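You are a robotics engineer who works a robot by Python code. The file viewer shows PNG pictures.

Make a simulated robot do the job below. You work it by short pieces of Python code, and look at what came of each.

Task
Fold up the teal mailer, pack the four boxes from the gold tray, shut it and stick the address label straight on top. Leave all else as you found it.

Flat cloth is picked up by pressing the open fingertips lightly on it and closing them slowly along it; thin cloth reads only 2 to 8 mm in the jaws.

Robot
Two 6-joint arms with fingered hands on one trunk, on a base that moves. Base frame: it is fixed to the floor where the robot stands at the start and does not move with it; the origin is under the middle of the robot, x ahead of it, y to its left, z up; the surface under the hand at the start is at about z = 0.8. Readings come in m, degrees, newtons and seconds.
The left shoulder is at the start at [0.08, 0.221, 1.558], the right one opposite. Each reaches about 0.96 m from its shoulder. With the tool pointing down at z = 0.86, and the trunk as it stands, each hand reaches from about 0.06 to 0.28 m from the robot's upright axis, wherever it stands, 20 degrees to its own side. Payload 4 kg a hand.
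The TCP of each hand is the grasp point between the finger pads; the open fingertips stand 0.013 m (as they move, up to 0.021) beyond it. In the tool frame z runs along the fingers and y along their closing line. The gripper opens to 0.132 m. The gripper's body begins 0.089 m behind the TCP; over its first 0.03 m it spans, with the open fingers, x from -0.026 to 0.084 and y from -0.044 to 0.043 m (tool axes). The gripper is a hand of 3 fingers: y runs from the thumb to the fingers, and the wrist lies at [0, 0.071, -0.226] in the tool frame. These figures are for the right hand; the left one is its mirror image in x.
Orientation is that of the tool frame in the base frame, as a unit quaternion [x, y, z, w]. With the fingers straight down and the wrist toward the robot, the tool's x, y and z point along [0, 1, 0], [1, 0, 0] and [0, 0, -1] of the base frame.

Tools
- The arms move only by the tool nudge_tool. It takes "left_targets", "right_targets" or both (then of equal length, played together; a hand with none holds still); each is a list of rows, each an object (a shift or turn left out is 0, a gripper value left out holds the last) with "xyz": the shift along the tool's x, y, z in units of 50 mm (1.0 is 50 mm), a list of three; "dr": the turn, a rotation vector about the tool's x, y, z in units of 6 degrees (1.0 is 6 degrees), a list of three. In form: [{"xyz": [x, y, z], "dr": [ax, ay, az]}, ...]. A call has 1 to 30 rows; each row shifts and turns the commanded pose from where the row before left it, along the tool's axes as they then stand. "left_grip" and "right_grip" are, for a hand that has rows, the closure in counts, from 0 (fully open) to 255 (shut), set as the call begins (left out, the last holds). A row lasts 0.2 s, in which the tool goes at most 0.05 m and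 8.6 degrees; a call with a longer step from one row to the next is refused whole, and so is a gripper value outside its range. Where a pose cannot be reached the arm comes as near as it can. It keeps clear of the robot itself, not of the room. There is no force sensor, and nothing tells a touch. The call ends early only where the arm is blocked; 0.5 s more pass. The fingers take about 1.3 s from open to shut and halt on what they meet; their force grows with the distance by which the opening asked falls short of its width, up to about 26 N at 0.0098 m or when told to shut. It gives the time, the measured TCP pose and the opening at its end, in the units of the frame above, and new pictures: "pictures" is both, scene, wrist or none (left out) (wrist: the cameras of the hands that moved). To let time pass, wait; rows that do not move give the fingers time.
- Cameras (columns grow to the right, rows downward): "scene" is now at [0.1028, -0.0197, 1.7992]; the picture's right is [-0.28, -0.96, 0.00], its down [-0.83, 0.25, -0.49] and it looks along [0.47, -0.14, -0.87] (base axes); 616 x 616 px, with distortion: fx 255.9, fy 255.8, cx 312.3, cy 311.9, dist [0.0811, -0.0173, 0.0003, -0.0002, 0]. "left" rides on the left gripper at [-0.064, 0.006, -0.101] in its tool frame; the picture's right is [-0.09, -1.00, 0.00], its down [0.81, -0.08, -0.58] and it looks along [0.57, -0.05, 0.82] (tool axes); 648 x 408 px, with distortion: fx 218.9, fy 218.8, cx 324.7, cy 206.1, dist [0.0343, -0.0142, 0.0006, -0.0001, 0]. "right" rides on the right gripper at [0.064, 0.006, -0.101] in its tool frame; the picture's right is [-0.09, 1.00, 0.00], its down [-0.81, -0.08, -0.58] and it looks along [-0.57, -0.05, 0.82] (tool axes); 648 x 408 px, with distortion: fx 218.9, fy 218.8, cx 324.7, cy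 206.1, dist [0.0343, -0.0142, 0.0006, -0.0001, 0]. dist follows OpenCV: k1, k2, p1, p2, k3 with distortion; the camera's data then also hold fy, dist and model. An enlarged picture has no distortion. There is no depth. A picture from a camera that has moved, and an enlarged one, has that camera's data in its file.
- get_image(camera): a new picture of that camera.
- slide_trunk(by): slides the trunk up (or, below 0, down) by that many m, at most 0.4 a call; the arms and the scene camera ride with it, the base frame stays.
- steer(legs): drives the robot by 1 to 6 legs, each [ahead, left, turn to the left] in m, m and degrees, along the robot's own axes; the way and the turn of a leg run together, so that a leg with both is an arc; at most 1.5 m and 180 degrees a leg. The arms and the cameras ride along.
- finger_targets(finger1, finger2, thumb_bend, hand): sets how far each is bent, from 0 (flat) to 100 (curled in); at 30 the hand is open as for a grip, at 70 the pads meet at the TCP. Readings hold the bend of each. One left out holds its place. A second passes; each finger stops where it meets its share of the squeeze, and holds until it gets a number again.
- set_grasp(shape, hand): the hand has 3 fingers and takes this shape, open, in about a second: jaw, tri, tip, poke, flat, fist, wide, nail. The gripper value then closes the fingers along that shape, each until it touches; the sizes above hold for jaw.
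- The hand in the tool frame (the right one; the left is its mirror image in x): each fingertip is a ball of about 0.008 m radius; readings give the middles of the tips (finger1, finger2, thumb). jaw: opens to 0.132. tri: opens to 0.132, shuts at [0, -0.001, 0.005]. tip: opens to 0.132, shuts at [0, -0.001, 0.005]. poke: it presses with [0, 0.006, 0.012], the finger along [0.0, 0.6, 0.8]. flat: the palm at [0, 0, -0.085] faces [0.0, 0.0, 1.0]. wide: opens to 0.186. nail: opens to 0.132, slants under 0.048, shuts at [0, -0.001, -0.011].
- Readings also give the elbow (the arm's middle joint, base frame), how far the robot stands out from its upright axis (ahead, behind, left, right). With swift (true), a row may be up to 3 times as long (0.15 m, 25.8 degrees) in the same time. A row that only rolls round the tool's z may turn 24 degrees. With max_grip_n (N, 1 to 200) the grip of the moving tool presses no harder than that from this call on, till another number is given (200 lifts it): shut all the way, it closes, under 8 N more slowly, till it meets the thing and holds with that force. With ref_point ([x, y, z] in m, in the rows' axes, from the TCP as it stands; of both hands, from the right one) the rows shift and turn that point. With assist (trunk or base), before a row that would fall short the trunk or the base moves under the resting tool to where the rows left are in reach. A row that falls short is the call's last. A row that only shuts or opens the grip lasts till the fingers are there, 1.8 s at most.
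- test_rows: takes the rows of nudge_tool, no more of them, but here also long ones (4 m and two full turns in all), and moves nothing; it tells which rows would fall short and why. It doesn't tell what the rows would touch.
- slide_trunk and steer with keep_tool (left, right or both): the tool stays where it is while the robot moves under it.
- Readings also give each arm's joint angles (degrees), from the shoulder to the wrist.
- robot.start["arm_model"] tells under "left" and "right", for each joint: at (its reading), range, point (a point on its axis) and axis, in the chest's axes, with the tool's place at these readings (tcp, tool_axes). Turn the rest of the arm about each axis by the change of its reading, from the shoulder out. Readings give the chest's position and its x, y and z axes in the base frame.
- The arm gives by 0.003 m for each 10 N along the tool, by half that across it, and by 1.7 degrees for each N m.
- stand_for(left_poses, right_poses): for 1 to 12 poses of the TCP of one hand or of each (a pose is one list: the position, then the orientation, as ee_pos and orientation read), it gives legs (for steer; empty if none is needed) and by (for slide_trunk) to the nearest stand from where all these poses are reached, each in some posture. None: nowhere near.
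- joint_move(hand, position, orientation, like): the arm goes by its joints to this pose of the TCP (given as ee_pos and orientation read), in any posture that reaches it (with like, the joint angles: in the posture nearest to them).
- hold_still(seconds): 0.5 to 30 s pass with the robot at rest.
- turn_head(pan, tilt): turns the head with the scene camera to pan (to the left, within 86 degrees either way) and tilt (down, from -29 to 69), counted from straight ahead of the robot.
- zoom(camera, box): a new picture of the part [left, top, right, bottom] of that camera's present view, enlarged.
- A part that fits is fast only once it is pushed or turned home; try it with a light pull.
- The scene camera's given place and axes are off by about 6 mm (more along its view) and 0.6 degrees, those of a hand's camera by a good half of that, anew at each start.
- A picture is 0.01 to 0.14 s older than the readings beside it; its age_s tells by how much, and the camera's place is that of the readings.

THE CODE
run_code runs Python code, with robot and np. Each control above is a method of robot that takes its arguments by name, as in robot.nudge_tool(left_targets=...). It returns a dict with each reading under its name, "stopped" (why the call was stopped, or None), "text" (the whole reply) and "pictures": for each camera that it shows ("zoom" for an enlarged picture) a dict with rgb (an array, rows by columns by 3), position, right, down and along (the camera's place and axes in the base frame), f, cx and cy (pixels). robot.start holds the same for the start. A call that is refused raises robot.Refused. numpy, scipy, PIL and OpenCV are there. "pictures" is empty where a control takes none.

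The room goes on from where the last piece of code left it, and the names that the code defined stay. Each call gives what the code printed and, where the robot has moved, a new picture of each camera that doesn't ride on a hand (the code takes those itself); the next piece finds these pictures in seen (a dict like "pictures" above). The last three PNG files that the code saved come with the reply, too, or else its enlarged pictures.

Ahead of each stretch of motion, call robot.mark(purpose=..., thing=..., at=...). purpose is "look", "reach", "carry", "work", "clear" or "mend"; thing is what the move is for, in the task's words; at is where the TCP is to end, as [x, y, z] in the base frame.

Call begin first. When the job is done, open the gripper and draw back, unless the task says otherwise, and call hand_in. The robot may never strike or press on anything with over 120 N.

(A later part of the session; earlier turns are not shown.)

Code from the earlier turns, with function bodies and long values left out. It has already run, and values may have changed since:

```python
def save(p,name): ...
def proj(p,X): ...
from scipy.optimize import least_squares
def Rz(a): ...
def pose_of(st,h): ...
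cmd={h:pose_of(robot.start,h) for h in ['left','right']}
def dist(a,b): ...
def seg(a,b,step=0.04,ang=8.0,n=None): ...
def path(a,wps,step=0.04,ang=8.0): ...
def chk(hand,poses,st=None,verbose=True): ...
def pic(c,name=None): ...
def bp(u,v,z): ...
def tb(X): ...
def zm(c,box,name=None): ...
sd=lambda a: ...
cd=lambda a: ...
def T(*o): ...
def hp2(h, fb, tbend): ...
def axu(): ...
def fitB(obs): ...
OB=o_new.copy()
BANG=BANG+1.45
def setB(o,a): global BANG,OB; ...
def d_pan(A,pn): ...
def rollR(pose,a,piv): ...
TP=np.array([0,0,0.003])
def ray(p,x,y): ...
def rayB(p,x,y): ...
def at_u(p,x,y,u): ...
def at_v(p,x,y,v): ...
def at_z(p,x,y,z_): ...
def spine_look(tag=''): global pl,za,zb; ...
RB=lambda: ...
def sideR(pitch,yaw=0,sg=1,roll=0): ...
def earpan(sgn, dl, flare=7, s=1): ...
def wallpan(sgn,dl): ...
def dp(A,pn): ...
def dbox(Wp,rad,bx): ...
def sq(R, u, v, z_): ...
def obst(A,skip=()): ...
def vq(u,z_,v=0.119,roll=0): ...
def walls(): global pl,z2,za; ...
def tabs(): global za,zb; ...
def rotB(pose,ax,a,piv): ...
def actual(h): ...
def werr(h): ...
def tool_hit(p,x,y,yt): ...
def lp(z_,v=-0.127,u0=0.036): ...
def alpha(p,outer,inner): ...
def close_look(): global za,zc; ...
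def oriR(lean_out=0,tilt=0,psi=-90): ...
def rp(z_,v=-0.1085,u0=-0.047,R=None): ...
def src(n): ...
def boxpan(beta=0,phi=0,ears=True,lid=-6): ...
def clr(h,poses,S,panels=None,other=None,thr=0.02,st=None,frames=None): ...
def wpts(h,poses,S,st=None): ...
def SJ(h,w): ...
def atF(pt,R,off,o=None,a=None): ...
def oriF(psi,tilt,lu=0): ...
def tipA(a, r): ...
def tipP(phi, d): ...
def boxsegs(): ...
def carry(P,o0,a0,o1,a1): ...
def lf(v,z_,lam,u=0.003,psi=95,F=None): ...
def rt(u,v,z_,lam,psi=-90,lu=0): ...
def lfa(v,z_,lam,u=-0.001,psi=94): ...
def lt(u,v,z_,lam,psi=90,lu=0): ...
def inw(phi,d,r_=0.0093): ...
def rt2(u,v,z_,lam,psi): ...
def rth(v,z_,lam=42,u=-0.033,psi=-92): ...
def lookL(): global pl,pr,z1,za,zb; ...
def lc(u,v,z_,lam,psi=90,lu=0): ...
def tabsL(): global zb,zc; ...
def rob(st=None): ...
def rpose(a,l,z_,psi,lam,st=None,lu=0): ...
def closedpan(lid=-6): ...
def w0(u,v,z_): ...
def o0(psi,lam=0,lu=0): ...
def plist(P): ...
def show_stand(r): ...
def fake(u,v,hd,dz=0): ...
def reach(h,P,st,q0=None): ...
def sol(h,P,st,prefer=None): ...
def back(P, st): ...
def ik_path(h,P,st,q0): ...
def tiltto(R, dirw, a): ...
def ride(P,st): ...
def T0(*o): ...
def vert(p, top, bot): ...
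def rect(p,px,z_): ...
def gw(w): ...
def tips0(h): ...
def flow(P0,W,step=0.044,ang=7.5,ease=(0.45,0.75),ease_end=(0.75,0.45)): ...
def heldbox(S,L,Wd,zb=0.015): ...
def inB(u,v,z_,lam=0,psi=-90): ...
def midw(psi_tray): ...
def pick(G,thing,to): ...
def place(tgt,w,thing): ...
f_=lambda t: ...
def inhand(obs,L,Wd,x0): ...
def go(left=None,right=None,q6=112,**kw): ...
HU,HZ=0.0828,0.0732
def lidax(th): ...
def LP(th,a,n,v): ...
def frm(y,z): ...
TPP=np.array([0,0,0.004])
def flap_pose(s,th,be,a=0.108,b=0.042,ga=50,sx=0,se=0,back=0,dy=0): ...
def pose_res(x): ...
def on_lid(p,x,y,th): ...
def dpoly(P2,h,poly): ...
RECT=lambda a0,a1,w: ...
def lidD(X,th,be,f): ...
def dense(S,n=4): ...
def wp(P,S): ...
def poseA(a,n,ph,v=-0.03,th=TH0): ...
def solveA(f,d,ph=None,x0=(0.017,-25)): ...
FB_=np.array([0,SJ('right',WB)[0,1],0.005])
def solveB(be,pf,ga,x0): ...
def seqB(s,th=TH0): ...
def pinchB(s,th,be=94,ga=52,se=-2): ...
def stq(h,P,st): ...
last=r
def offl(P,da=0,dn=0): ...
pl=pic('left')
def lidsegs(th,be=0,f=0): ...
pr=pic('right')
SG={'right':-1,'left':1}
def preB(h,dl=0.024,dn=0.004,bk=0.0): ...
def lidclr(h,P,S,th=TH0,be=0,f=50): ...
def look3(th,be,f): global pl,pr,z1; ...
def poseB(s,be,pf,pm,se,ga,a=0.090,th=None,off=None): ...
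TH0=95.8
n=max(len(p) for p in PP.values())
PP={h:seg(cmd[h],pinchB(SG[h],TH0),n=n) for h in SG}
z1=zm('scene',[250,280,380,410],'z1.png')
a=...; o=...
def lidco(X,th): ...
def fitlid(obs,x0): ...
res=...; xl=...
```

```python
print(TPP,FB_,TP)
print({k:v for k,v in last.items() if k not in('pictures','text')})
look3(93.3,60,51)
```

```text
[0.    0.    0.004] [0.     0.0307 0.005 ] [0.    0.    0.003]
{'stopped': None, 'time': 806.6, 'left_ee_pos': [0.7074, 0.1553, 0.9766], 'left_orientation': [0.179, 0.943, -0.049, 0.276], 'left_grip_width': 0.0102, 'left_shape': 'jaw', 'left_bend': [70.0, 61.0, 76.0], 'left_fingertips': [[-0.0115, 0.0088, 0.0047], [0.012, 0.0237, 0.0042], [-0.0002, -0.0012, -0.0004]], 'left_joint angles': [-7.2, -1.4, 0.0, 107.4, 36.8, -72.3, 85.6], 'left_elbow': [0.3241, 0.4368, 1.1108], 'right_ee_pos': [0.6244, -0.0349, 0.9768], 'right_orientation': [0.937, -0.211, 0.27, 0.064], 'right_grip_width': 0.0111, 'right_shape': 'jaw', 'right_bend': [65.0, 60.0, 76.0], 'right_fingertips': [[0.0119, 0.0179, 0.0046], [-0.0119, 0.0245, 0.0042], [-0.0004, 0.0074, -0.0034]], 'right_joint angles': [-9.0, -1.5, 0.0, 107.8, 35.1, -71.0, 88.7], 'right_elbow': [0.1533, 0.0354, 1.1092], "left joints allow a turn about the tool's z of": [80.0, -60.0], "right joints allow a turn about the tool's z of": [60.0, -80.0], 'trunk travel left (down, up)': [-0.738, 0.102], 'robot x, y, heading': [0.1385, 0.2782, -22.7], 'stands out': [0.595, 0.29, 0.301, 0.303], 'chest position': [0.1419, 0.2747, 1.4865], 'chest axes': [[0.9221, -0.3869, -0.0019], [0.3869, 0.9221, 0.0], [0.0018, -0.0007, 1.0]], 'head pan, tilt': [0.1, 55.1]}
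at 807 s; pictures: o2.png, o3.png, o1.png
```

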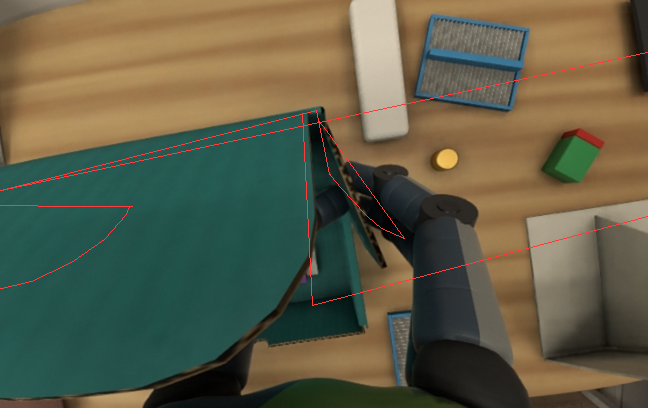

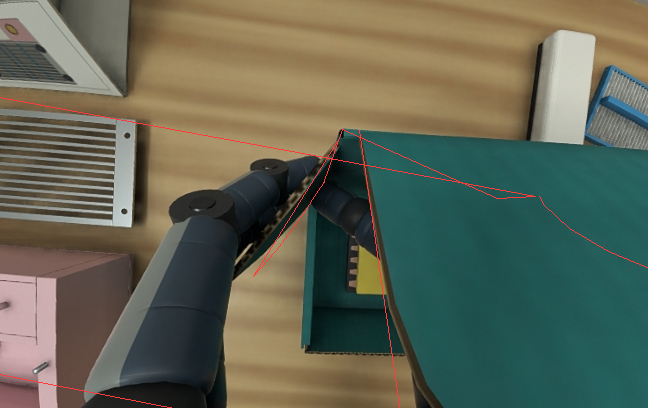

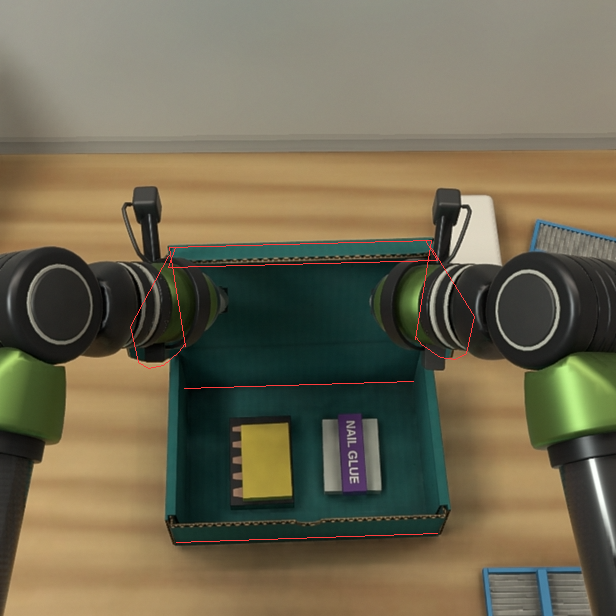

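```python
for h in ('left','right'):
    print(h,werr(h)); P,R=actual(h); print(lidco(P,93.3),[lidco(P+R@np.array(t),93.3) for t in last[h+'_fingertips']])
    print('axes in lid', np.round([[R[:,i]@k for k in lidax(93.3)] for i in range(3)],2).tolist())
zr=zm('right',[270,80,500,310],'a.png'); zl=zm('left',[170,100,400,330],'b.png')
```

```text
left (array([0.1, 0.4, 0.4]), array([ 0.16, -0.36, -0.02]))
[0.1025 0.0191 0.1087] [array([0.1055, 0.0069, 0.1174]), array([0.0922, 0.0261, 0.1326]), array([0.1029, 0.0191, 0.1075])]
axes in lid [[-0.59, 0.81, 0.01], [0.01, -0.01, 1.0], [-0.81, -0.59, 0.0]]
right (array([-0.6,  1. ,  0.6]), array([-0.14, -0.01, -0.13]))
[ 0.1021  0.0288 -0.0986] [array([ 0.1053,  0.0179, -0.1174]), array([ 0.0918,  0.038 , -0.1224]), array([ 0.1047,  0.0317, -0.1057])]
axes in lid [[0.58, -0.81, -0.06], [0.0, 0.08, -1.0], [-0.81, -0.58, -0.05]]
at 807 s; pictures: a.png, b.png
```

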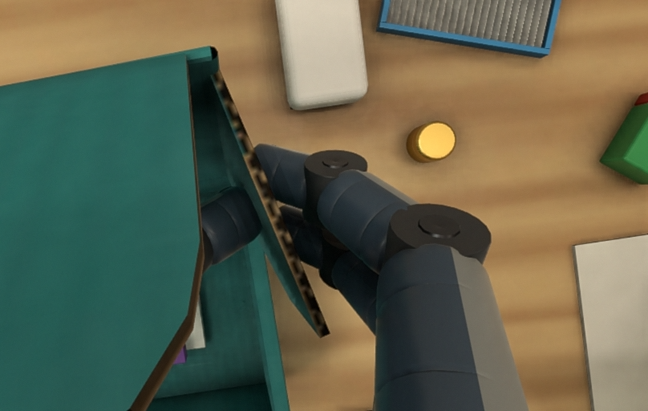

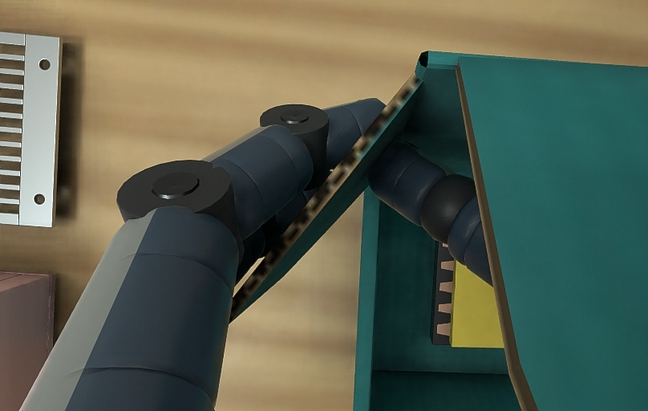

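```python
TH=93.3
OF=np.array([0,0.0065,0.005])
tg={'left':poseB(1,94,0.027,0.00125,-2,54,a=0.099,th=TH,off=OF),'right':poseB(-1,94,0.030,0.00125,-2,54,a=0.099,th=TH,off=OF)}
for h in tg: print(h,lidco(cmd[h][0],TH),lidco(tg[h][0],TH),dist(cmd[h],tg[h]))
PL=seg(cmd['left'],tg['left'],n=4); PR=seg(cmd['right'],tg['right'],n=4)
lidclr('left',PL[-1:],SJ('left',0.013),TH,94,51); lidclr('right',PR[-1:],SJ('right',0.013),TH,94,51)
chk('left',PL);chk('right',PR)
```

```text
left [0.1021 0.0192 0.1083] [0.103  0.0297 0.0998] (np.float64(0.013637040918796774), np.float64(2.527181858151805))
right [ 0.1016  0.0281 -0.0996] [ 0.103   0.0327 -0.0996] (np.float64(0.0048342957314717406), np.float64(2.516333410771465))
  lid: {'lid': (np.float64(0.01), 0), 'tuck': (np.float64(0.015), 0), 'flL': (np.float64(-0.0003), 0), 'flR': (np.float64(0.1435), 0)}
  lid: {'lid': (np.float64(0.0127), 0), 'tuck': (np.float64(0.0179), 0), 'flL': (np.float64(0.1431), 0), 'flR': (np.float64(-0.0003), 0)}
left n 4 worst 0.0000 min [ -9.  -3. 107.  34. -72.  87.] max [ -8.  -1. 108.  36. -69.  90.] end [ -9.  -3. 108.  34. -69.  90.]
right n 4 worst 0.0000 min [ -9.  -2. 107.  36. -72.  85.] max [ -8.  -1. 107.  37. -71.  87.] end [ -8.  -2. 107.  37. -72.  85.]
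at 807 s; pictures: none, as the robot has not moved
```

```python
robot.mark(purpose='work',thing='side flaps of the mailer lid',at=list(map(float,tg['left'][0])))
r=go(left=PL,right=PR,left_grip=gw(0.013),right_grip=gw(0.013))
for h in ('left','right'):
    print(h,werr(h),last[h+'_bend']); P,R=actual(h); print(lidco(P,TH),[lidco(P+R@np.array(t),TH) for t in last[h+'_fingertips']])
look3(TH,94,51)
```

```text
left [0.6955 0.1498 0.9769] err [ 1.2 -0.9 -0.9] 0.4deg w 0.0138 bend [68.0, 59.0, 78.0] q [-9.6, -3.1, 0.0, 109.3, 34.1, -69.5, 89.5]
right [ 0.6189 -0.0336  0.9792] err [-1.5  0.8  1.2] 0.6deg w 0.0137 bend [62.0, 59.0, 76.0] q [-8.3, -2.1, 0.0, 108.6, 36.4, -72.7, 86.2]
t 808.1 stopped None
left (array([ 1.5, -0.4, -0.9]), array([ 0.26, -0.24, -0.22])) [68.0, 59.0, 78.0]
[0.1022 0.0282 0.0994] [array([0.1055, 0.0152, 0.1116]), array([0.0925, 0.0365, 0.1265]), array([0.1023, 0.0277, 0.0972])]
right (array([-1.7,  0.2,  1.2]), array([-0.51,  0.23, -0.13])) [62.0, 59.0, 76.0]
[ 0.1042  0.0345 -0.0993] [array([ 0.1074,  0.0226, -0.1202]), array([ 0.0942,  0.0429, -0.1251]), array([ 0.1066,  0.0362, -0.1051])]
at 808 s; pictures: scene, o2.png, o3.png, o1.png
```

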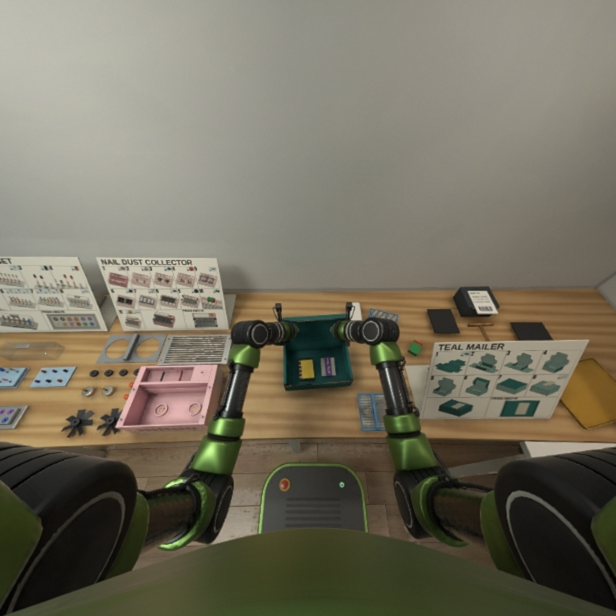

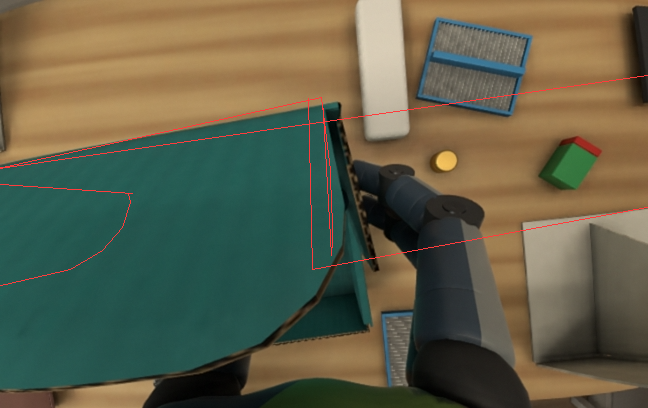

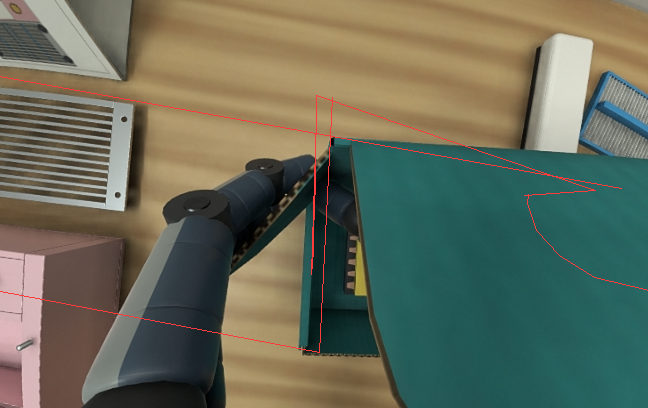

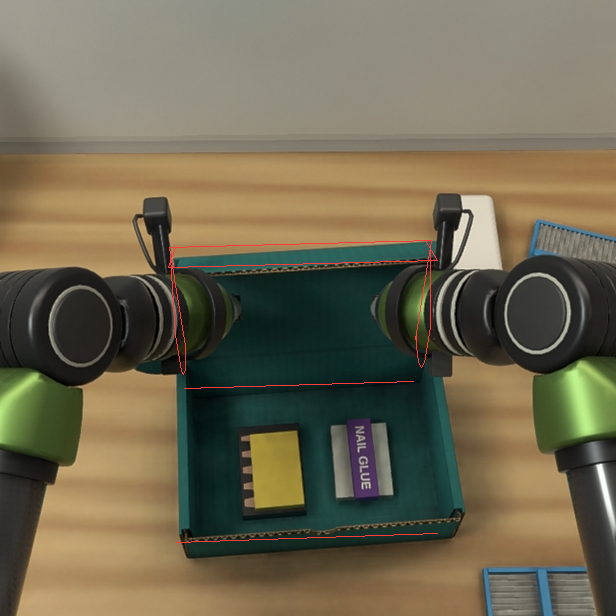

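```python
def rep(th=None):
    th=TH if th is None else th
    for h in ('left','right'):
        P,R=actual(h); print(h,werr(h),last[h+'_bend'],last[h+'_grip_width'],'\n   ',lidco(P,th),[lidco(P+R@np.array(t),th).tolist() for t in last[h+'_fingertips']])
last=robot.finger_targets(finger1=67,finger2=67,thumb_bend=56,hand='left'); print(last['text'][:300]); rep()
pl=pic('left','a.png')
```

```text
time: 809.8
left_ee_pos: [0.6953, 0.1495, 0.9772]
left_orientation: [0.16, 0.945, -0.044, 0.28]
left_grip_width: 0.047
left_shape: fingers
left_bend: [66.0, 59.0, 48.0]
left_fingertips: [[-0.0118, 0.0141, 0.0048], [0.0118, 0.025, 0.0062], [0.001, -0.0457, 0.0025]]
left_joint angles: [-9.6, -3.1, 0.0
left (array([ 1.4, -0.8, -0.6]), array([ 0.26, -0.24, -0.22])) [66.0, 59.0, 48.0] 0.047 
    [0.1025 0.0283 0.099 ] [[0.1057, 0.0164, 0.1135], [0.0907, 0.035, 0.1239], [0.0997, 0.0262, 0.0534]]
right (array([-1.9,  0.2,  1. ]), array([-0.37,  0.26, -0.21])) [63.0, 60.0, 77.0] 0.0136 
    [ 0.104   0.0347 -0.0994] [[0.108, 0.0231, -0.1189], [0.0952, 0.0429, -0.1243], [0.1064, 0.0364, -0.1052]]
at 810 s; pictures: scene, a.png
```

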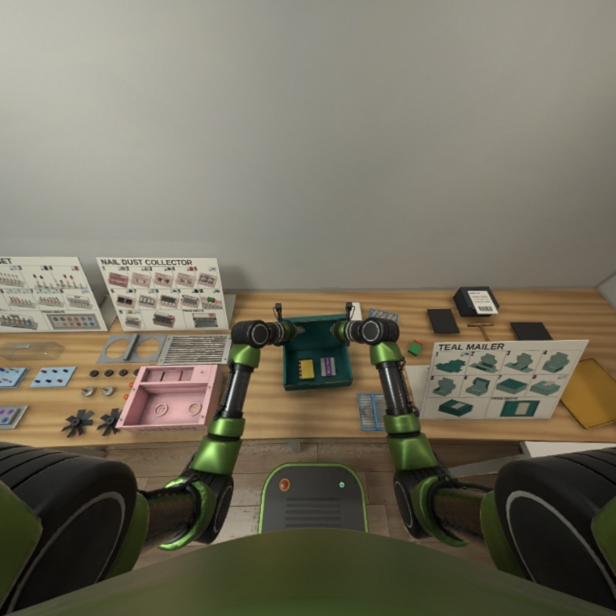

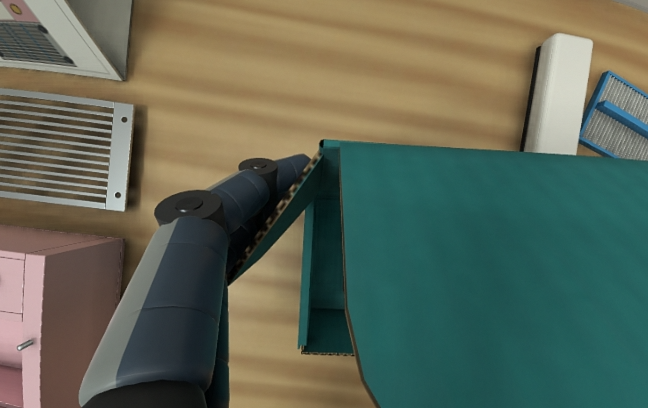

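```python
z1=zm('scene',[265,290,385,410],'a.png'); pl=pic('left'); pr=pic('right')
zl=zm('left',[180,110,420,370],'b.png'); zr=zm('right',[230,80,470,360],'c.png')
```

```text
at 810 s; pictures: a.png, b.png, c.png
```

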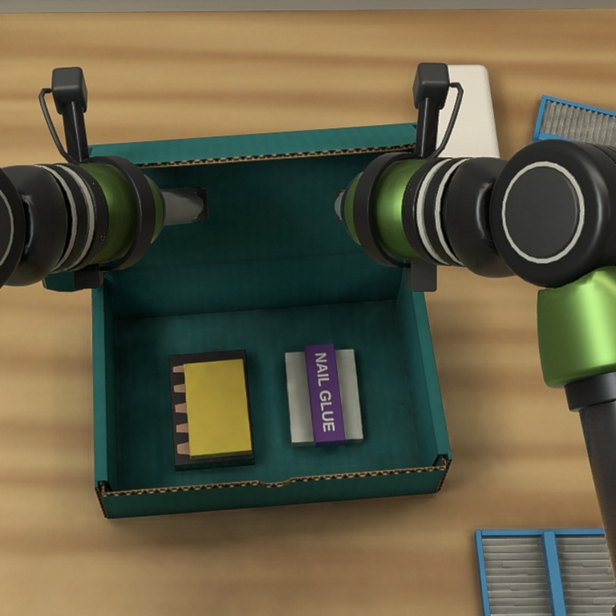

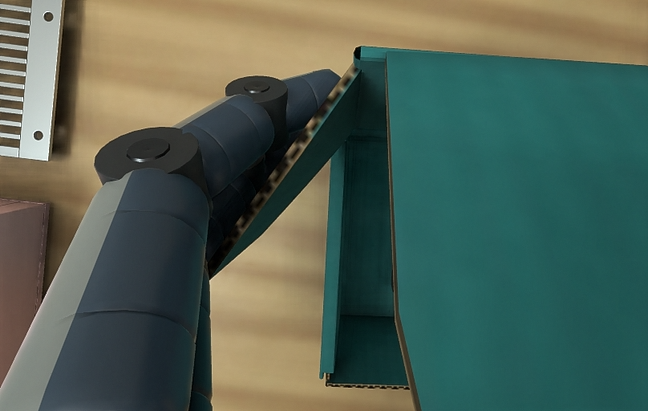

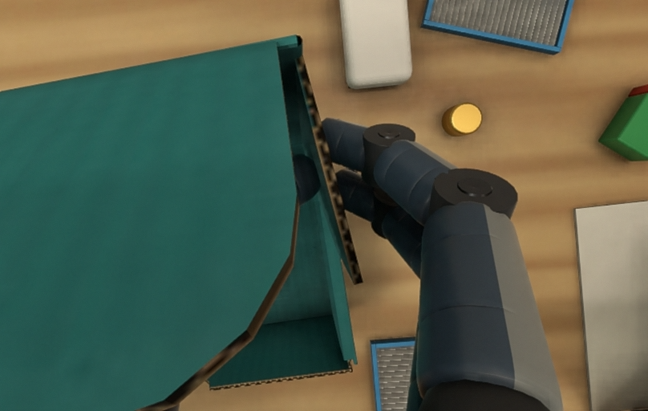

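```python
def fitall(obs,x0,w=None,apply=False):
    # x: du,dv,dang,th,bL,bR,f ; obs (pic,(x,y),kind)
    global OB,BANG
    O,A=OB.copy(),BANG
    def setx(x):
        global OB,BANG
        OB=O+Rz(A)@np.array([x[0],x[1],0])*0.001; BANG=A+x[2]
    def pt(x,k):
        if k[0]=='b': return bp(*k[1:])
        if k[0]=='l': return LP(x[3],k[1],0,k[2])
        if k[0]=='t': return LP(x[3],0.150+k[1]*cd(x[6]),k[1]*sd(x[6]),k[2])
        s,a_,b_=k[1:]; be=x[4] if s>0 else x[5]; return LP(x[3],a_,b_*sd(be),s*(0.107+b_*cd(be)))
    def g(x):
        setx(x); out=[]
        for p_,px_,k in obs:
            if k[0]=='L':
                a,b=proj(p_,pt(x,k[1]))[0],proj(p_,pt(x,k[2]))[0]; d=(b-a)/np.linalg.norm(b-a); e=np.array(px_)-a; out+=[d[0]*e[1]-d[1]*e[0],0]
            else: out+=list(proj(p_,pt(x,k))[0]-np.array(px_))
        return np.r_[out,(np.array(x)-np.array(x0))*(0.02 if w is None else np.array(w))]
    s=least_squares(g,x0); setx(s.x)
    if not apply: OB,BANG=O,A
    print(s.x.round(1),np.round(s.fun[:-7]).reshape(-1,2).astype(int).tolist()); return s.x
obs=[(z1,(107,519),('b',-0.0778,0.1185,0)),(z1,(438,491),('b',-0.0778,-0.1185,0)),(z1,(95,484),('b',-0.0765,0.1195,0.0765)),(z1,(451,456),('b',-0.0765,-0.1195,0.0765)),
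(zl,(356,49),('l',0.150,0.108)),(zl,(320,375),('b',-0.0765,0.1195,0.0765)),(zr,(301,38),('l',0.150,-0.108)),(zr,(357,361),('b',-0.0765,-0.1195,0.0765)),
(zr,(359,282),('f',-1,0.119,0.064)),(zl,(215,270),('L',('f',1,0.141,0.003),('f',1,0.119,0.064)))]
x=fitall(obs,[0,0,0,93.3,50,75,51],apply=True); TH=x[3]; rep()
```

```text
[-11.5  -7.7   2.2  94.1  55.9  82.8  51. ] [[-2, 3], [-2, 7], [-1, -1], [-1, 2], [1, 2], [-2, 1], [5, 5], [-2, -2], [-4, -15], [0, 0]]
left (array([ 1.3, -0.8, -0.6]), array([ 0.25, -0.25, -0.22])) [66.0, 59.0, 48.0] 0.047 
    [0.1032 0.0143 0.1039] [[0.1066, 0.0018, 0.1179], [0.0914, 0.0198, 0.129], [0.1003, 0.0139, 0.0582]]
right (array([-1.9,  0.3,  1. ]), array([-0.36,  0.27, -0.21])) [63.0, 60.0, 77.0] 0.0136 
    [ 0.104   0.0283 -0.0941] [[0.1082, 0.0175, -0.1141], [0.0951, 0.0373, -0.1187], [0.1064, 0.0302, -0.0999]]
at 810 s; pictures: none, as the robot has not moved
```

```python
last=robot.finger_targets(finger1=66,finger2=66,hand='left'); rep()
z1=zm('scene',[265,290,385,410],'a.png'); zl=zm('left',[180,110,420,370],'b.png'); zr=zm('right',[230,80,470,360],'c.png')
```

```text
left (array([ 1.3, -0.3, -0.8]), array([ 0.41, -0.33, -0.29])) [66.0, 62.0, 48.0] 0.0475 
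    [0.103  0.0143 0.1044] [[0.1065, 0.0019, 0.1183], [0.0909, 0.019, 0.1258], [0.1005, 0.0135, 0.0577]]
right (array([-1.7, -0.2,  0.9]), array([-0.48,  0.37, -0.24])) [64.0, 60.0, 76.0] 0.0126 
    [ 0.104   0.0281 -0.0946] [[0.1081, 0.0174, -0.1146], [0.0951, 0.0372, -0.1192], [0.1064, 0.0301, -0.1003]]
at 811 s; pictures: scene, a.png, b.png, c.png
```

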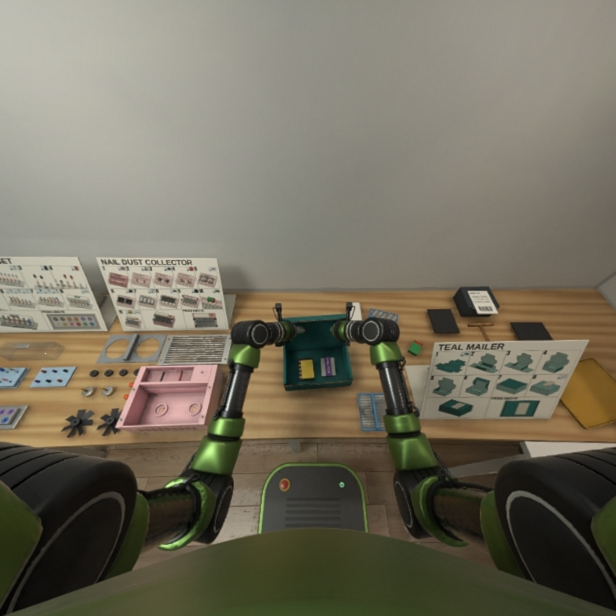

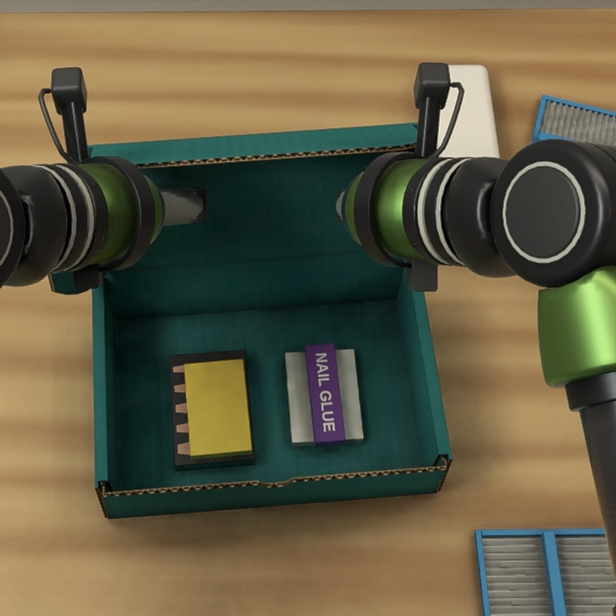

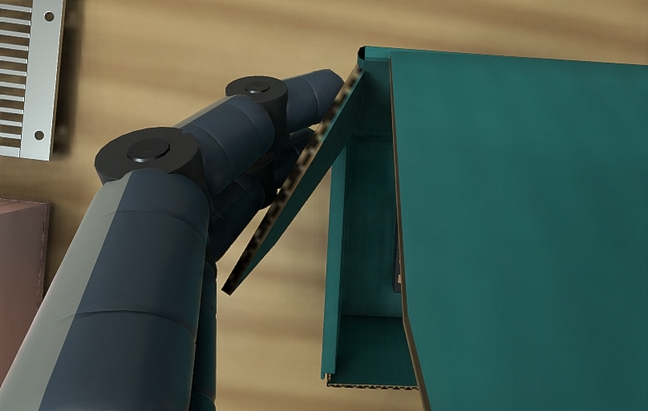

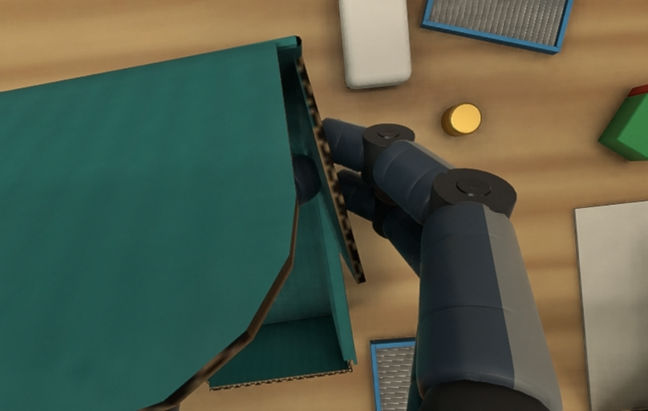

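```python
e_,n_,V_=lidax(TH)
P0=cmd['left']; thb=P0[0]+P0[1]@np.array(last['left_fingertips'][2])
def swing(phi,dn,dv=0):
    p=rotB(P0,np.cross(V_,n_),phi,thb); return (p[0]+dn*n_+dv*V_,p[1])
PL=[swing(26*t,-0.003*min(1,3*t)) for t in (0.12,0.32,0.55,0.78,0.93,1)]
S_=hp2('left',64,48)
for p in PL: print([lidco(p[0]+p[1]@np.array(t),TH).tolist() for t in last['left_fingertips']])
lidclr('left',PL,S_,TH,90,51); chk('left',PL)
# closing arc check for several rolls
def arc(P,th0,th1,n,fol=1.0):
    ax=np.cross(lidax(th0)[0],lidax(th0)[1]); out=[]
    for t in np.linspace(0,1,n+1)[1:]:
        d=(th0-th1)*t; q=rotB(P,ax,d,bp(HU,0,HZ)); R=rotB(P,ax,d*fol,bp(HU,0,HZ))[1]
        out.append((q[0]+(q[1]-R)@TPP,R))
    return out
for ph in (0,13,26):
  for fol in (1,0.8):
    p=swing(ph,0); p=(LP(TH,0.102,0.036,0.103),p[1]); A_=arc(p,TH,46,14,fol); e,Q=chk('left',[p]+A_,verbose=False)
    print(ph,fol,round(e,4),Q[0].round(),Q[-1].round(),np.abs(np.diff(Q,axis=0)).max(0).round(),Q[:,4].max().round()); lidclr('left',A_[-1:],SJ('left',0.003),46,94,51)
```

```text
[[0.107, 0.0055, 0.1193], [0.0914, 0.0232, 0.1256], [0.1015, 0.0135, 0.058]]
[[0.107, 0.0093, 0.1197], [0.0914, 0.0275, 0.1245], [0.1015, 0.0117, 0.058]]
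[[0.107, 0.0156, 0.1197], [0.0914, 0.0342, 0.1225], [0.1015, 0.0116, 0.058]]
[[0.107, 0.022, 0.1189], [0.0914, 0.0408, 0.1198], [0.1015, 0.0116, 0.058]]
[[0.107, 0.0261, 0.1181], [0.0914, 0.0449, 0.1176], [0.1015, 0.0116, 0.058]]
[[0.107, 0.028, 0.1176], [0.0914, 0.0468, 0.1165], [0.1015, 0.0116, 0.058]]
  lid: {'lid': (np.float64(0.001), 1), 'tuck': (np.float64(0.0034), 0), 'flL': (np.float64(-0.0034), 5), 'flR': (np.float64(0.1304), 5)}
left n 6 worst 0.0000 min [-22.  -4. 109.   4. -67.  94.] max [-11.  -3. 110.  32. -58. 129.] end [-22.  -4. 110.   4. -58. 129.]
0 1 0.0 [-11.  -5. 111.  34. -69.  91.] [-24. -24.  90. 142. -20. -50.] [ 1.  3.  4. 22.  5. 24.] -15.0
  lid: {'lid': (np.float64(0.0147), 0), 'tuck': (np.float64(0.0198), 0), 'flL': (np.float64(-0.0022), 0), 'flR': (np.float64(0.1499), 0)}
0 0.8 0.0 [-11.  -5. 111.  34. -69.  91.] [-23. -25.  98.  98. -14.   0.] [ 1.  2.  3. 19.  5. 20.] -14.0
  lid: {'lid': (np.float64(0.0138), 0), 'tuck': (np.float64(0.0082), 0), 'flL': (np.float64(-0.0022), 0), 'flR': (np.float64(0.1505), 0)}
13 1 0.0 [-16.  -6. 112.  20. -61. 108.] [-34. -22.  87.  16.  23.  88.] [ 1.  3.  4. 52.  7. 54.] 23.0
  lid: {'lid': (np.float64(0.0178), 0), 'tuck': (np.float64(0.0184), 0), 'flL': (np.float64(-0.0023), 0), 'flR': (np.float64(0.1466), 0)}
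13 0.8 0.0 [-16.  -6. 112.  20. -61. 108.] [-32. -24.  96.  30.   9.  79.] [ 1.  2.  3. 78.  7. 80.] 9.0
  lid: {'lid': (np.float64(0.0169), 0), 'tuck': (np.float64(0.0038), 0), 'flL': (np.float64(-0.0022), 0), 'flR': (np.float64(0.147), 0)}
26 1 0.0532 [-22.  -4. 110.   4. -58. 128.] [-42. -19.  85.  45.  35.  71.] [ 14.   5.  18. 101.  37. 101.] 35.0
  lid: {'lid': (np.float64(0.02), 0), 'tuck': (np.float64(0.0107), 0), 'flL': (np.float64(-0.0043), 0), 'flR': (np.float64(0.1457), 0)}
26 0.8 0.039 [-22.  -4. 110.   4. -58. 128.] [-31. -23. 103. -54.  -7. 172.] [ 1.  2.  2. 11.  4. 10.] -7.0
  lid: {'lid': (np.float64(0.0183), 0), 'tuck': (np.float64(-0.0037), 0), 'flL': (np.float64(-0.0042), 0), 'flR': (np.float64(0.146), 0)}
at 811 s; pictures: none, as the robot has not moved
```

```python
robot.mark(purpose='work',thing='left side flap of the mailer lid',at=list(map(float,PL[-1][0])))
r=go(left=PL); rep()
z1=zm('scene',[265,290,385,410],'a.png'); zl=zm('left',[200,110,440,370],'b.png'); zr=zm('right',[230,80,470,360],'c.png')
```

```text
left [0.6759 0.1509 0.9787] err [-0.3 -0.4 -0.3] 0.3deg w 0.0476 bend [66.0, 67.0, 48.0] q [-22.3, -4.1, 0.0, 110.8, 3.5, -58.3, 128.6]
right [ 0.619  -0.0336  0.9791] err [-1.4  0.8  1.1] 0.7deg w 0.0136 bend [65.0, 60.0, 78.0] q [-8.3, -2.1, 0.0, 108.6, 36.4, -72.7, 86.2]
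t 813.0 stopped None
left (array([-0.2, -0.5, -0.3]), array([ 0.04, -0.05, -0.26])) [66.0, 67.0, 48.0] 0.0476 
    [0.1034 0.0331 0.099 ] [[0.1074, 0.0277, 0.1183], [0.0927, 0.0455, 0.1091], [0.1012, 0.0119, 0.0574]]
right (array([-1.6,  0.3,  1.1]), array([-0.48,  0.37, -0.24])) [65.0, 60.0, 78.0] 0.0136 
    [ 0.1042  0.028  -0.094 ] [[0.1082, 0.017, -0.1119], [0.0927, 0.0368, -0.1193], [0.1066, 0.03, -0.0998]]
at 813 s; pictures: scene, a.png, b.png, c.png
```

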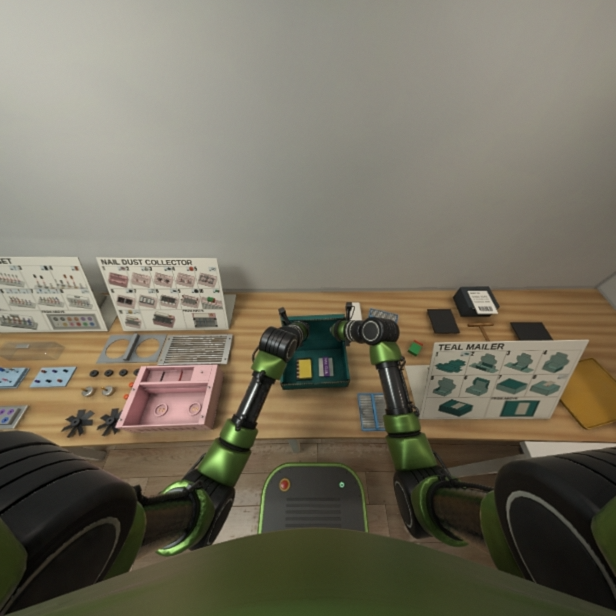

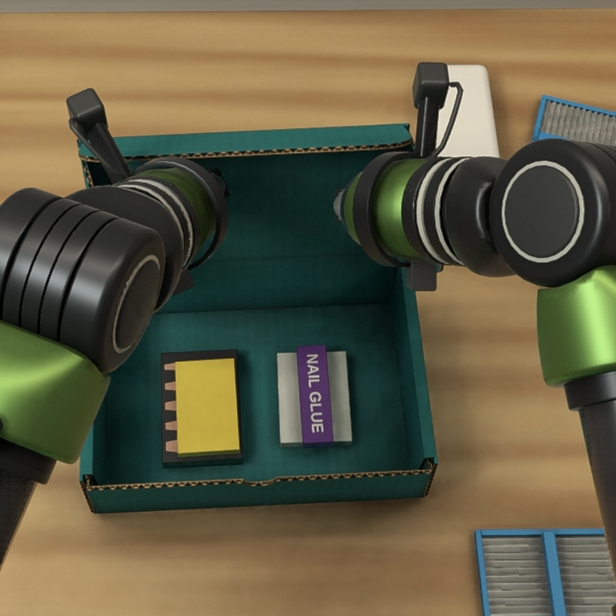

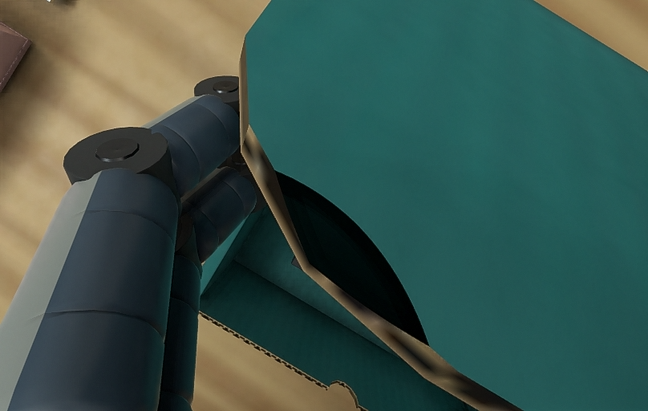

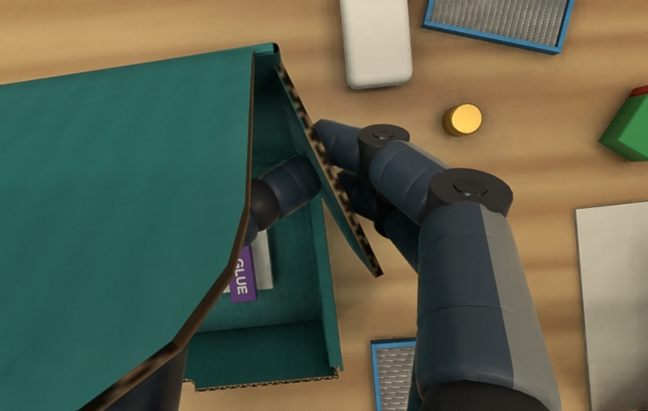

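```python
obs=[(z1,(94,514),('b',-0.0778,0.1185,0)),(z1,(427,497),('b',-0.0778,-0.1185,0)),(z1,(81,476),('b',-0.0765,0.1195,0.0765)),(z1,(437,459),('b',-0.0765,-0.1195,0.0765)),
(z1,(78,138),('l',0.150,0.108)),(z1,(409,123),('l',0.150,-0.108)),(zr,(277,44),('l',0.150,-0.108)),(zr,(342,369),('b',-0.0765,-0.1195,0.0765)),
(zr,(380,274),('L',('f',-1,0.141,0.003),('f',-1,0.119,0.064))),(z1,(87,185),('L',('f',1,0.141,0.003),('f',1,0.119,0.064)))]
x=fitall(obs,[0,0,0,93.3,90,75,51],apply=True); TH=x[3]; rep(); print(BANG)
```

```text
[ 1.8  8.  -1.1 95.  97.6 70.6 51. ] [[-2, 3], [-5, 2], [-1, 2], [-1, 1], [1, 3], [0, 3], [3, -2], [-1, -7], [0, 0], [0, 0]]
left (array([-0.1, -0.5, -0.3]), array([ 0.04, -0.05, -0.26])) [66.0, 67.0, 48.0] 0.0476 
    [0.1026 0.0382 0.092 ] [[0.1066, 0.0332, 0.1115], [0.0917, 0.0506, 0.1018], [0.1007, 0.0162, 0.0508]]
right (array([-1.6,  0.3,  1.1]), array([-0.49,  0.36, -0.24])) [65.0, 60.0, 78.0] 0.0136 
    [ 0.1037  0.0294 -0.1009] [[0.108, 0.0181, -0.1185], [0.0922, 0.0376, -0.1263], [0.1061, 0.0313, -0.1066]]
-19.7732704206488
at 813 s; pictures: none, as the robot has not moved
```

```python
robot.mark(purpose='work',thing='right side flap of the mailer lid',at=list(map(float,cmd['right'][0])))
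last=robot.finger_targets(finger1=67,finger2=67,thumb_bend=66,hand='right'); rep()
zr=zm('right',[230,80,470,360],'c.png')
```

```text
left (array([ 1.3, -0. , -0.6]), array([ 0.04, -0.05, -0.26])) [66.0, 70.0, 48.0] 0.0464 
    [0.1024 0.0368 0.0925] [[0.1065, 0.0318, 0.112], [0.0915, 0.0477, 0.0991], [0.1004, 0.0148, 0.0522]]
right (array([-1.7,  0.7,  1.1]), array([-0.49,  0.36, -0.24])) [66.0, 64.0, 67.0] 0.015 
    [ 0.1037  0.0295 -0.1005] [[0.1067, 0.0181, -0.1174], [0.0889, 0.0346, -0.1155], [0.1003, 0.0265, -0.0891]]
at 815 s; pictures: scene, c.png
```

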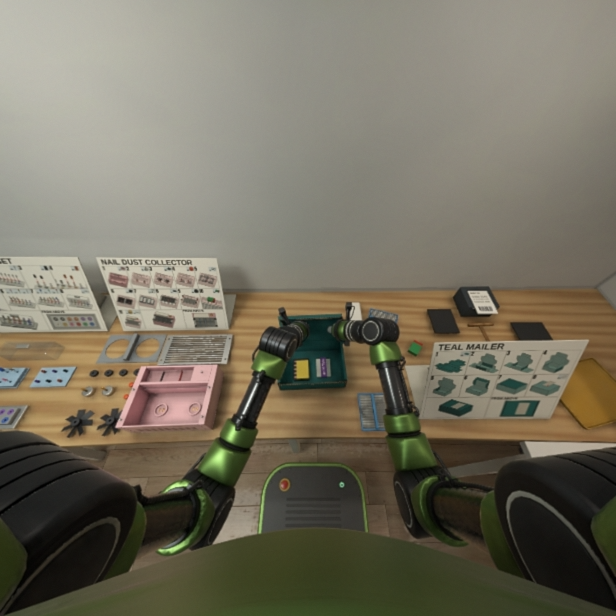

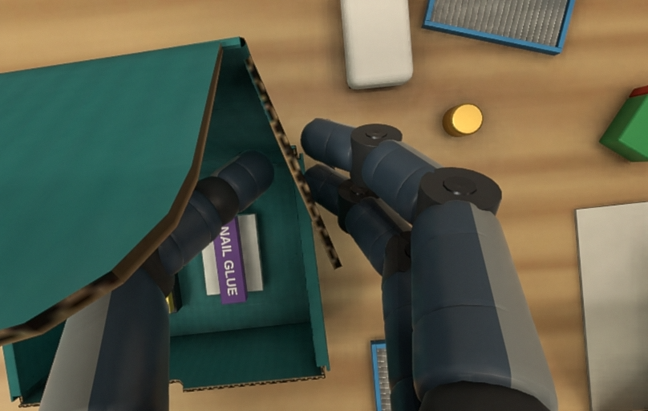

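```python
z1=zm('scene',[265,290,385,410],'a.png'); pl=pic('left','b.png'); print(last['left_fingertips'],last['right_fingertips'])
```

```text
[[-0.013, 0.0151, 0.0048], [0.012, 0.0108, 0.0045], [0.0001, -0.0459, 0.0027]] [[0.0116, 0.0163, 0.0052], [-0.0124, 0.0152, 0.0093], [-0.0002, -0.0115, 0.0041]]
at 815 s; pictures: a.png, b.png
```

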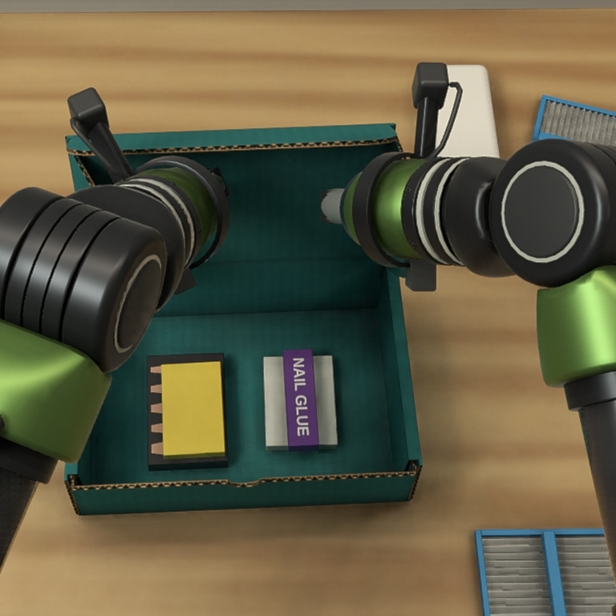

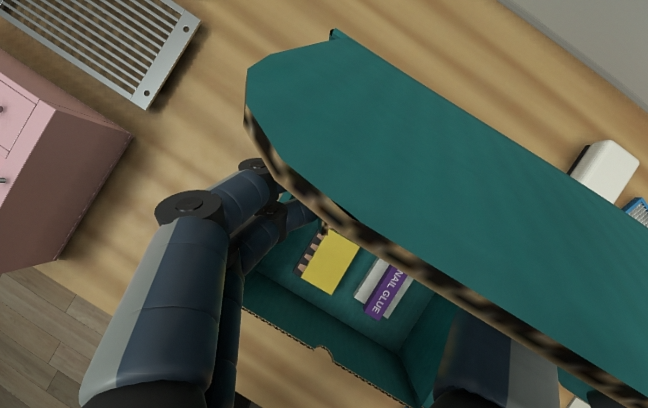

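```python
obs=[(z1,(78,515),('b',-0.0778,0.1185,0)),(z1,(411,501),('b',-0.0778,-0.1185,0)),(z1,(65,478),('b',-0.0765,0.1195,0.0765)),(z1,(422,462),('b',-0.0765,-0.1195,0.0765)),
(z1,(66,136),('l',0.150,0.108)),(z1,(395,123),('l',0.150,-0.108)),(zr,(243,38),('l',0.150,-0.108)),(zr,(329,368),('b',-0.0765,-0.1195,0.0765)),(pl,(333,29),('l',0.150,0.108)),
(zr,(339,266),('L',('f',-1,0.141,0.003),('f',-1,0.119,0.064))),(z1,(80,178),('L',('f',1,0.141,0.003),('f',1,0.119,0.064)))]
x=fitall(obs,[0,0,0,93.3,100,75,51],apply=True); TH=x[3]; rep(); print(BANG)
z2=zm('scene',[270,305,320,355],'a.png'); pr=pic('right','c.png'); zl=zm('left',[220,150,380,290],'b.png')
```

```text
[ -0.4   9.7  -0.4  96.5 108.9  73.3  51. ] [[0, 2], [-3, 1], [-1, 0], [-1, 0], [-1, 0], [0, 0], [1, -1], [-2, -3], [0, 2], [0, 0], [0, 0]]
left (array([ 1.3, -0. , -0.6]), array([ 0.04, -0.05, -0.26])) [66.0, 70.0, 48.0] 0.0464 
    [0.1013 0.0398 0.0832] [[0.1055, 0.0351, 0.1027], [0.0901, 0.0505, 0.0897], [0.1, 0.0175, 0.0431]]
right (array([-1.7,  0.7,  1.1]), array([-0.49,  0.35, -0.24])) [66.0, 64.0, 67.0] 0.015 
    [ 0.103   0.031  -0.1097] [[0.1064, 0.0196, -0.1266], [0.0881, 0.0356, -0.1247], [0.0997, 0.028, -0.0983]]
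-20.223209137004922
at 815 s; pictures: a.png, c.png, b.png
```

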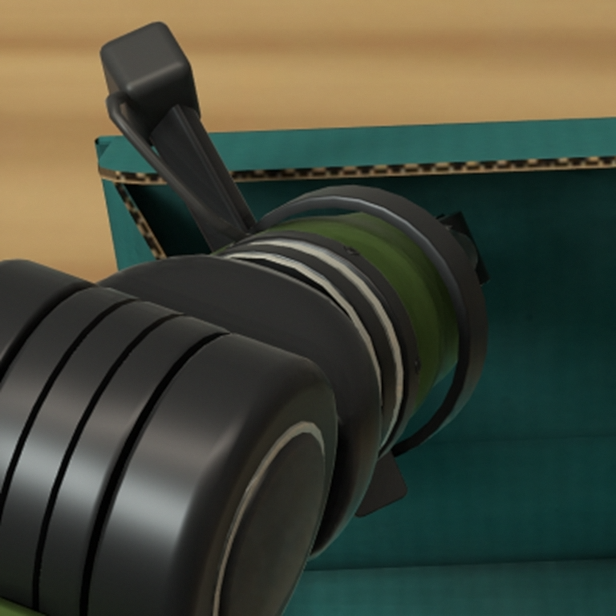

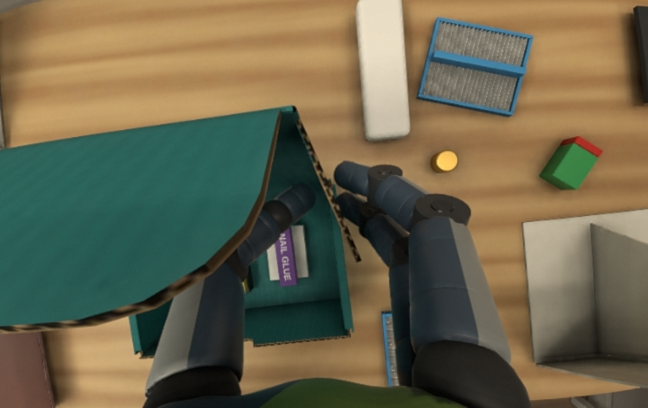

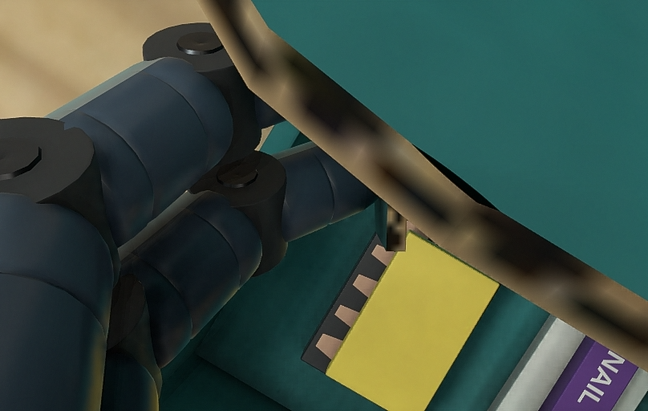

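```python
TH=96.0
def arcs(tg,th0,th1,n,fol):
    return {h:arc(tg[h],th0,th1,n,fol) for h in tg}
for se in (-3,-6,-9):
  tg={'left':poseB(1,98,0.042,0.00125,se,54,a=0.098,th=TH,off=np.array([0,0.0065,0.005])),'right':poseB(-1,98,0.032,0.00125,se,54,a=0.098,th=TH,off=np.array([0,0.0075,0.005]))}
  for fol in (1,0.85):
    A_=arcs(tg,TH,48,14,fol)
    for h in tg:
        e,Q=chk(h,seg(cmd[h],tg[h])+A_[h],verbose=False); print(se,fol,h,round(e,4),Q[-15].round(),Q[-1].round(),np.abs(np.diff(Q[-15:],axis=0)).max(0).round(),Q[:,4].max().round(),end=''); lidclr(h,A_[h][-1:],hp2(h,66,74),48,98,51)
```

```text
-3 1 left 0.0 [-10.  -5. 112.  31. -71.  96.] [-23. -25.  92. 141. -19. -43.] [ 1.  3.  4. 23.  6. 25.] -14.0  lid: {'lid': (np.float64(0.0238), 0), 'tuck': (np.float64(0.019), 0), 'flL': (np.float64(-0.0004), 0), 'flR': (np.float64(0.1373), 0)}
-3 1 right 0.0 [-11.  -1. 108.  34. -73.  92.] [-19. -23.  92. 120. -24. -25.] [ 1.  3.  4. 16.  5. 18.] -22.0  lid: {'lid': (np.float64(0.0141), 0), 'tuck': (np.float64(0.0184), 0), 'flL': (np.float64(0.1382), 0), 'flR': (np.float64(-0.0014), 0)}
-3 0.85 left 0.0 [-10.  -5. 112.  31. -71.  96.] [-22. -26.  98. 107. -14.  -6.] [ 1.  3.  3. 22.  5. 23.] -14.0  lid: {'lid': (np.float64(0.0231), 0), 'tuck': (np.float64(0.0171), 0), 'flL': (np.float64(-0.0005), 0), 'flR': (np.float64(0.1376), 0)}
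-3 0.85 right 0.0 [-11.  -1. 108.  34. -73.  92.] [-18. -24.  98.  94. -22.   5.] [ 1.  3.  3. 13.  4. 15.] -22.0  lid: {'lid': (np.float64(0.0134), 0), 'tuck': (np.float64(0.0075), 0), 'flL': (np.float64(0.1387), 0), 'flR': (np.float64(-0.0015), 0)}
-6 1 left 0.0 [ -9.  -4. 112.  34. -73.  92.] [-20. -25.  93. 128. -21. -34.] [ 1.  3.  4. 19.  5. 21.] -18.0  lid: {'lid': (np.float64(0.0233), 0), 'tuck': (np.float64(0.019), 0), 'flL': (np.float64(-0.0009), 0), 'flR': (np.float64(0.1384), 0)}
-6 1 right 0.0 [-10.  -1. 108.  36. -75.  89.] [-17. -23.  93. 112. -27. -20.] [ 1.  3.  4. 13.  5. 15.] -26.0  lid: {'lid': (np.float64(0.0136), 0), 'tuck': (np.float64(0.0197), 0), 'flL': (np.float64(0.1391), 0), 'flR': (np.float64(-0.0019), 0)}
-6 0.85 left 0.0 [ -9.  -4. 112.  34. -73.  92.] [-19. -26.  99.  98. -18.   0.] [ 1.  3.  3. 16.  5. 18.] -18.0  lid: {'lid': (np.float64(0.0226), 0), 'tuck': (np.float64(0.0183), 0), 'flL': (np.float64(-0.001), 0), 'flR': (np.float64(0.1387), 0)}
-6 0.85 right 0.0 [-10.  -1. 108.  36. -75.  89.] [-16. -24.  98.  89. -26.   7.] [ 1.  3.  3. 11.  4. 13.] -26.0  lid: {'lid': (np.float64(0.0129), 0), 'tuck': (np.float64(0.0087), 0), 'flL': (np.float64(0.1396), 0), 'flR': (np.float64(-0.002), 0)}
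-9 1 left 0.0 [ -8.  -4. 112.  36. -75.  89.] [-18. -25.  93. 118. -24. -26.] [ 1.  3.  4. 15.  5. 17.] -22.0  lid: {'lid': (np.float64(0.0228), 0), 'tuck': (np.float64(0.019), 0), 'flL': (np.float64(-0.0015), 0), 'flR': (np.float64(0.1397), 0)}
-9 1 right 0.0 [ -9.  -0. 107.  38. -77.  86.] [-15. -23.  93. 105. -30. -16.] [ 0.  3.  4. 11.  5. 13.] -29.0  lid: {'lid': (np.float64(0.0131), 0), 'tuck': (np.float64(0.0197), 0), 'flL': (np.float64(0.1402), 0), 'flR': (np.float64(-0.0024), 0)}
-9 0.85 left 0.0 [ -8.  -4. 112.  36. -75.  89.] [-17. -26.  99.  92. -22.   4.] [ 1.  3.  3. 13.  4. 15.] -22.0  lid: {'lid': (np.float64(0.0221), 0), 'tuck': (np.float64(0.0193), 0), 'flL': (np.float64(-0.0015), 0), 'flR': (np.float64(0.1399), 0)}
-9 0.85 right 0.0 [ -9.  -0. 107.  38. -77.  86.] [-14. -24.  99.  86. -30.   8.] [ 0.  3.  3.  9.  4. 11.] -30.0  lid: {'lid': (np.float64(0.0124), 0), 'tuck': (np.float64(0.0097), 0), 'flL': (np.float64(0.1407), 0), 'flR': (np.float64(-0.0025), 0)}
at 815 s; pictures: none, as the robot has not moved
```

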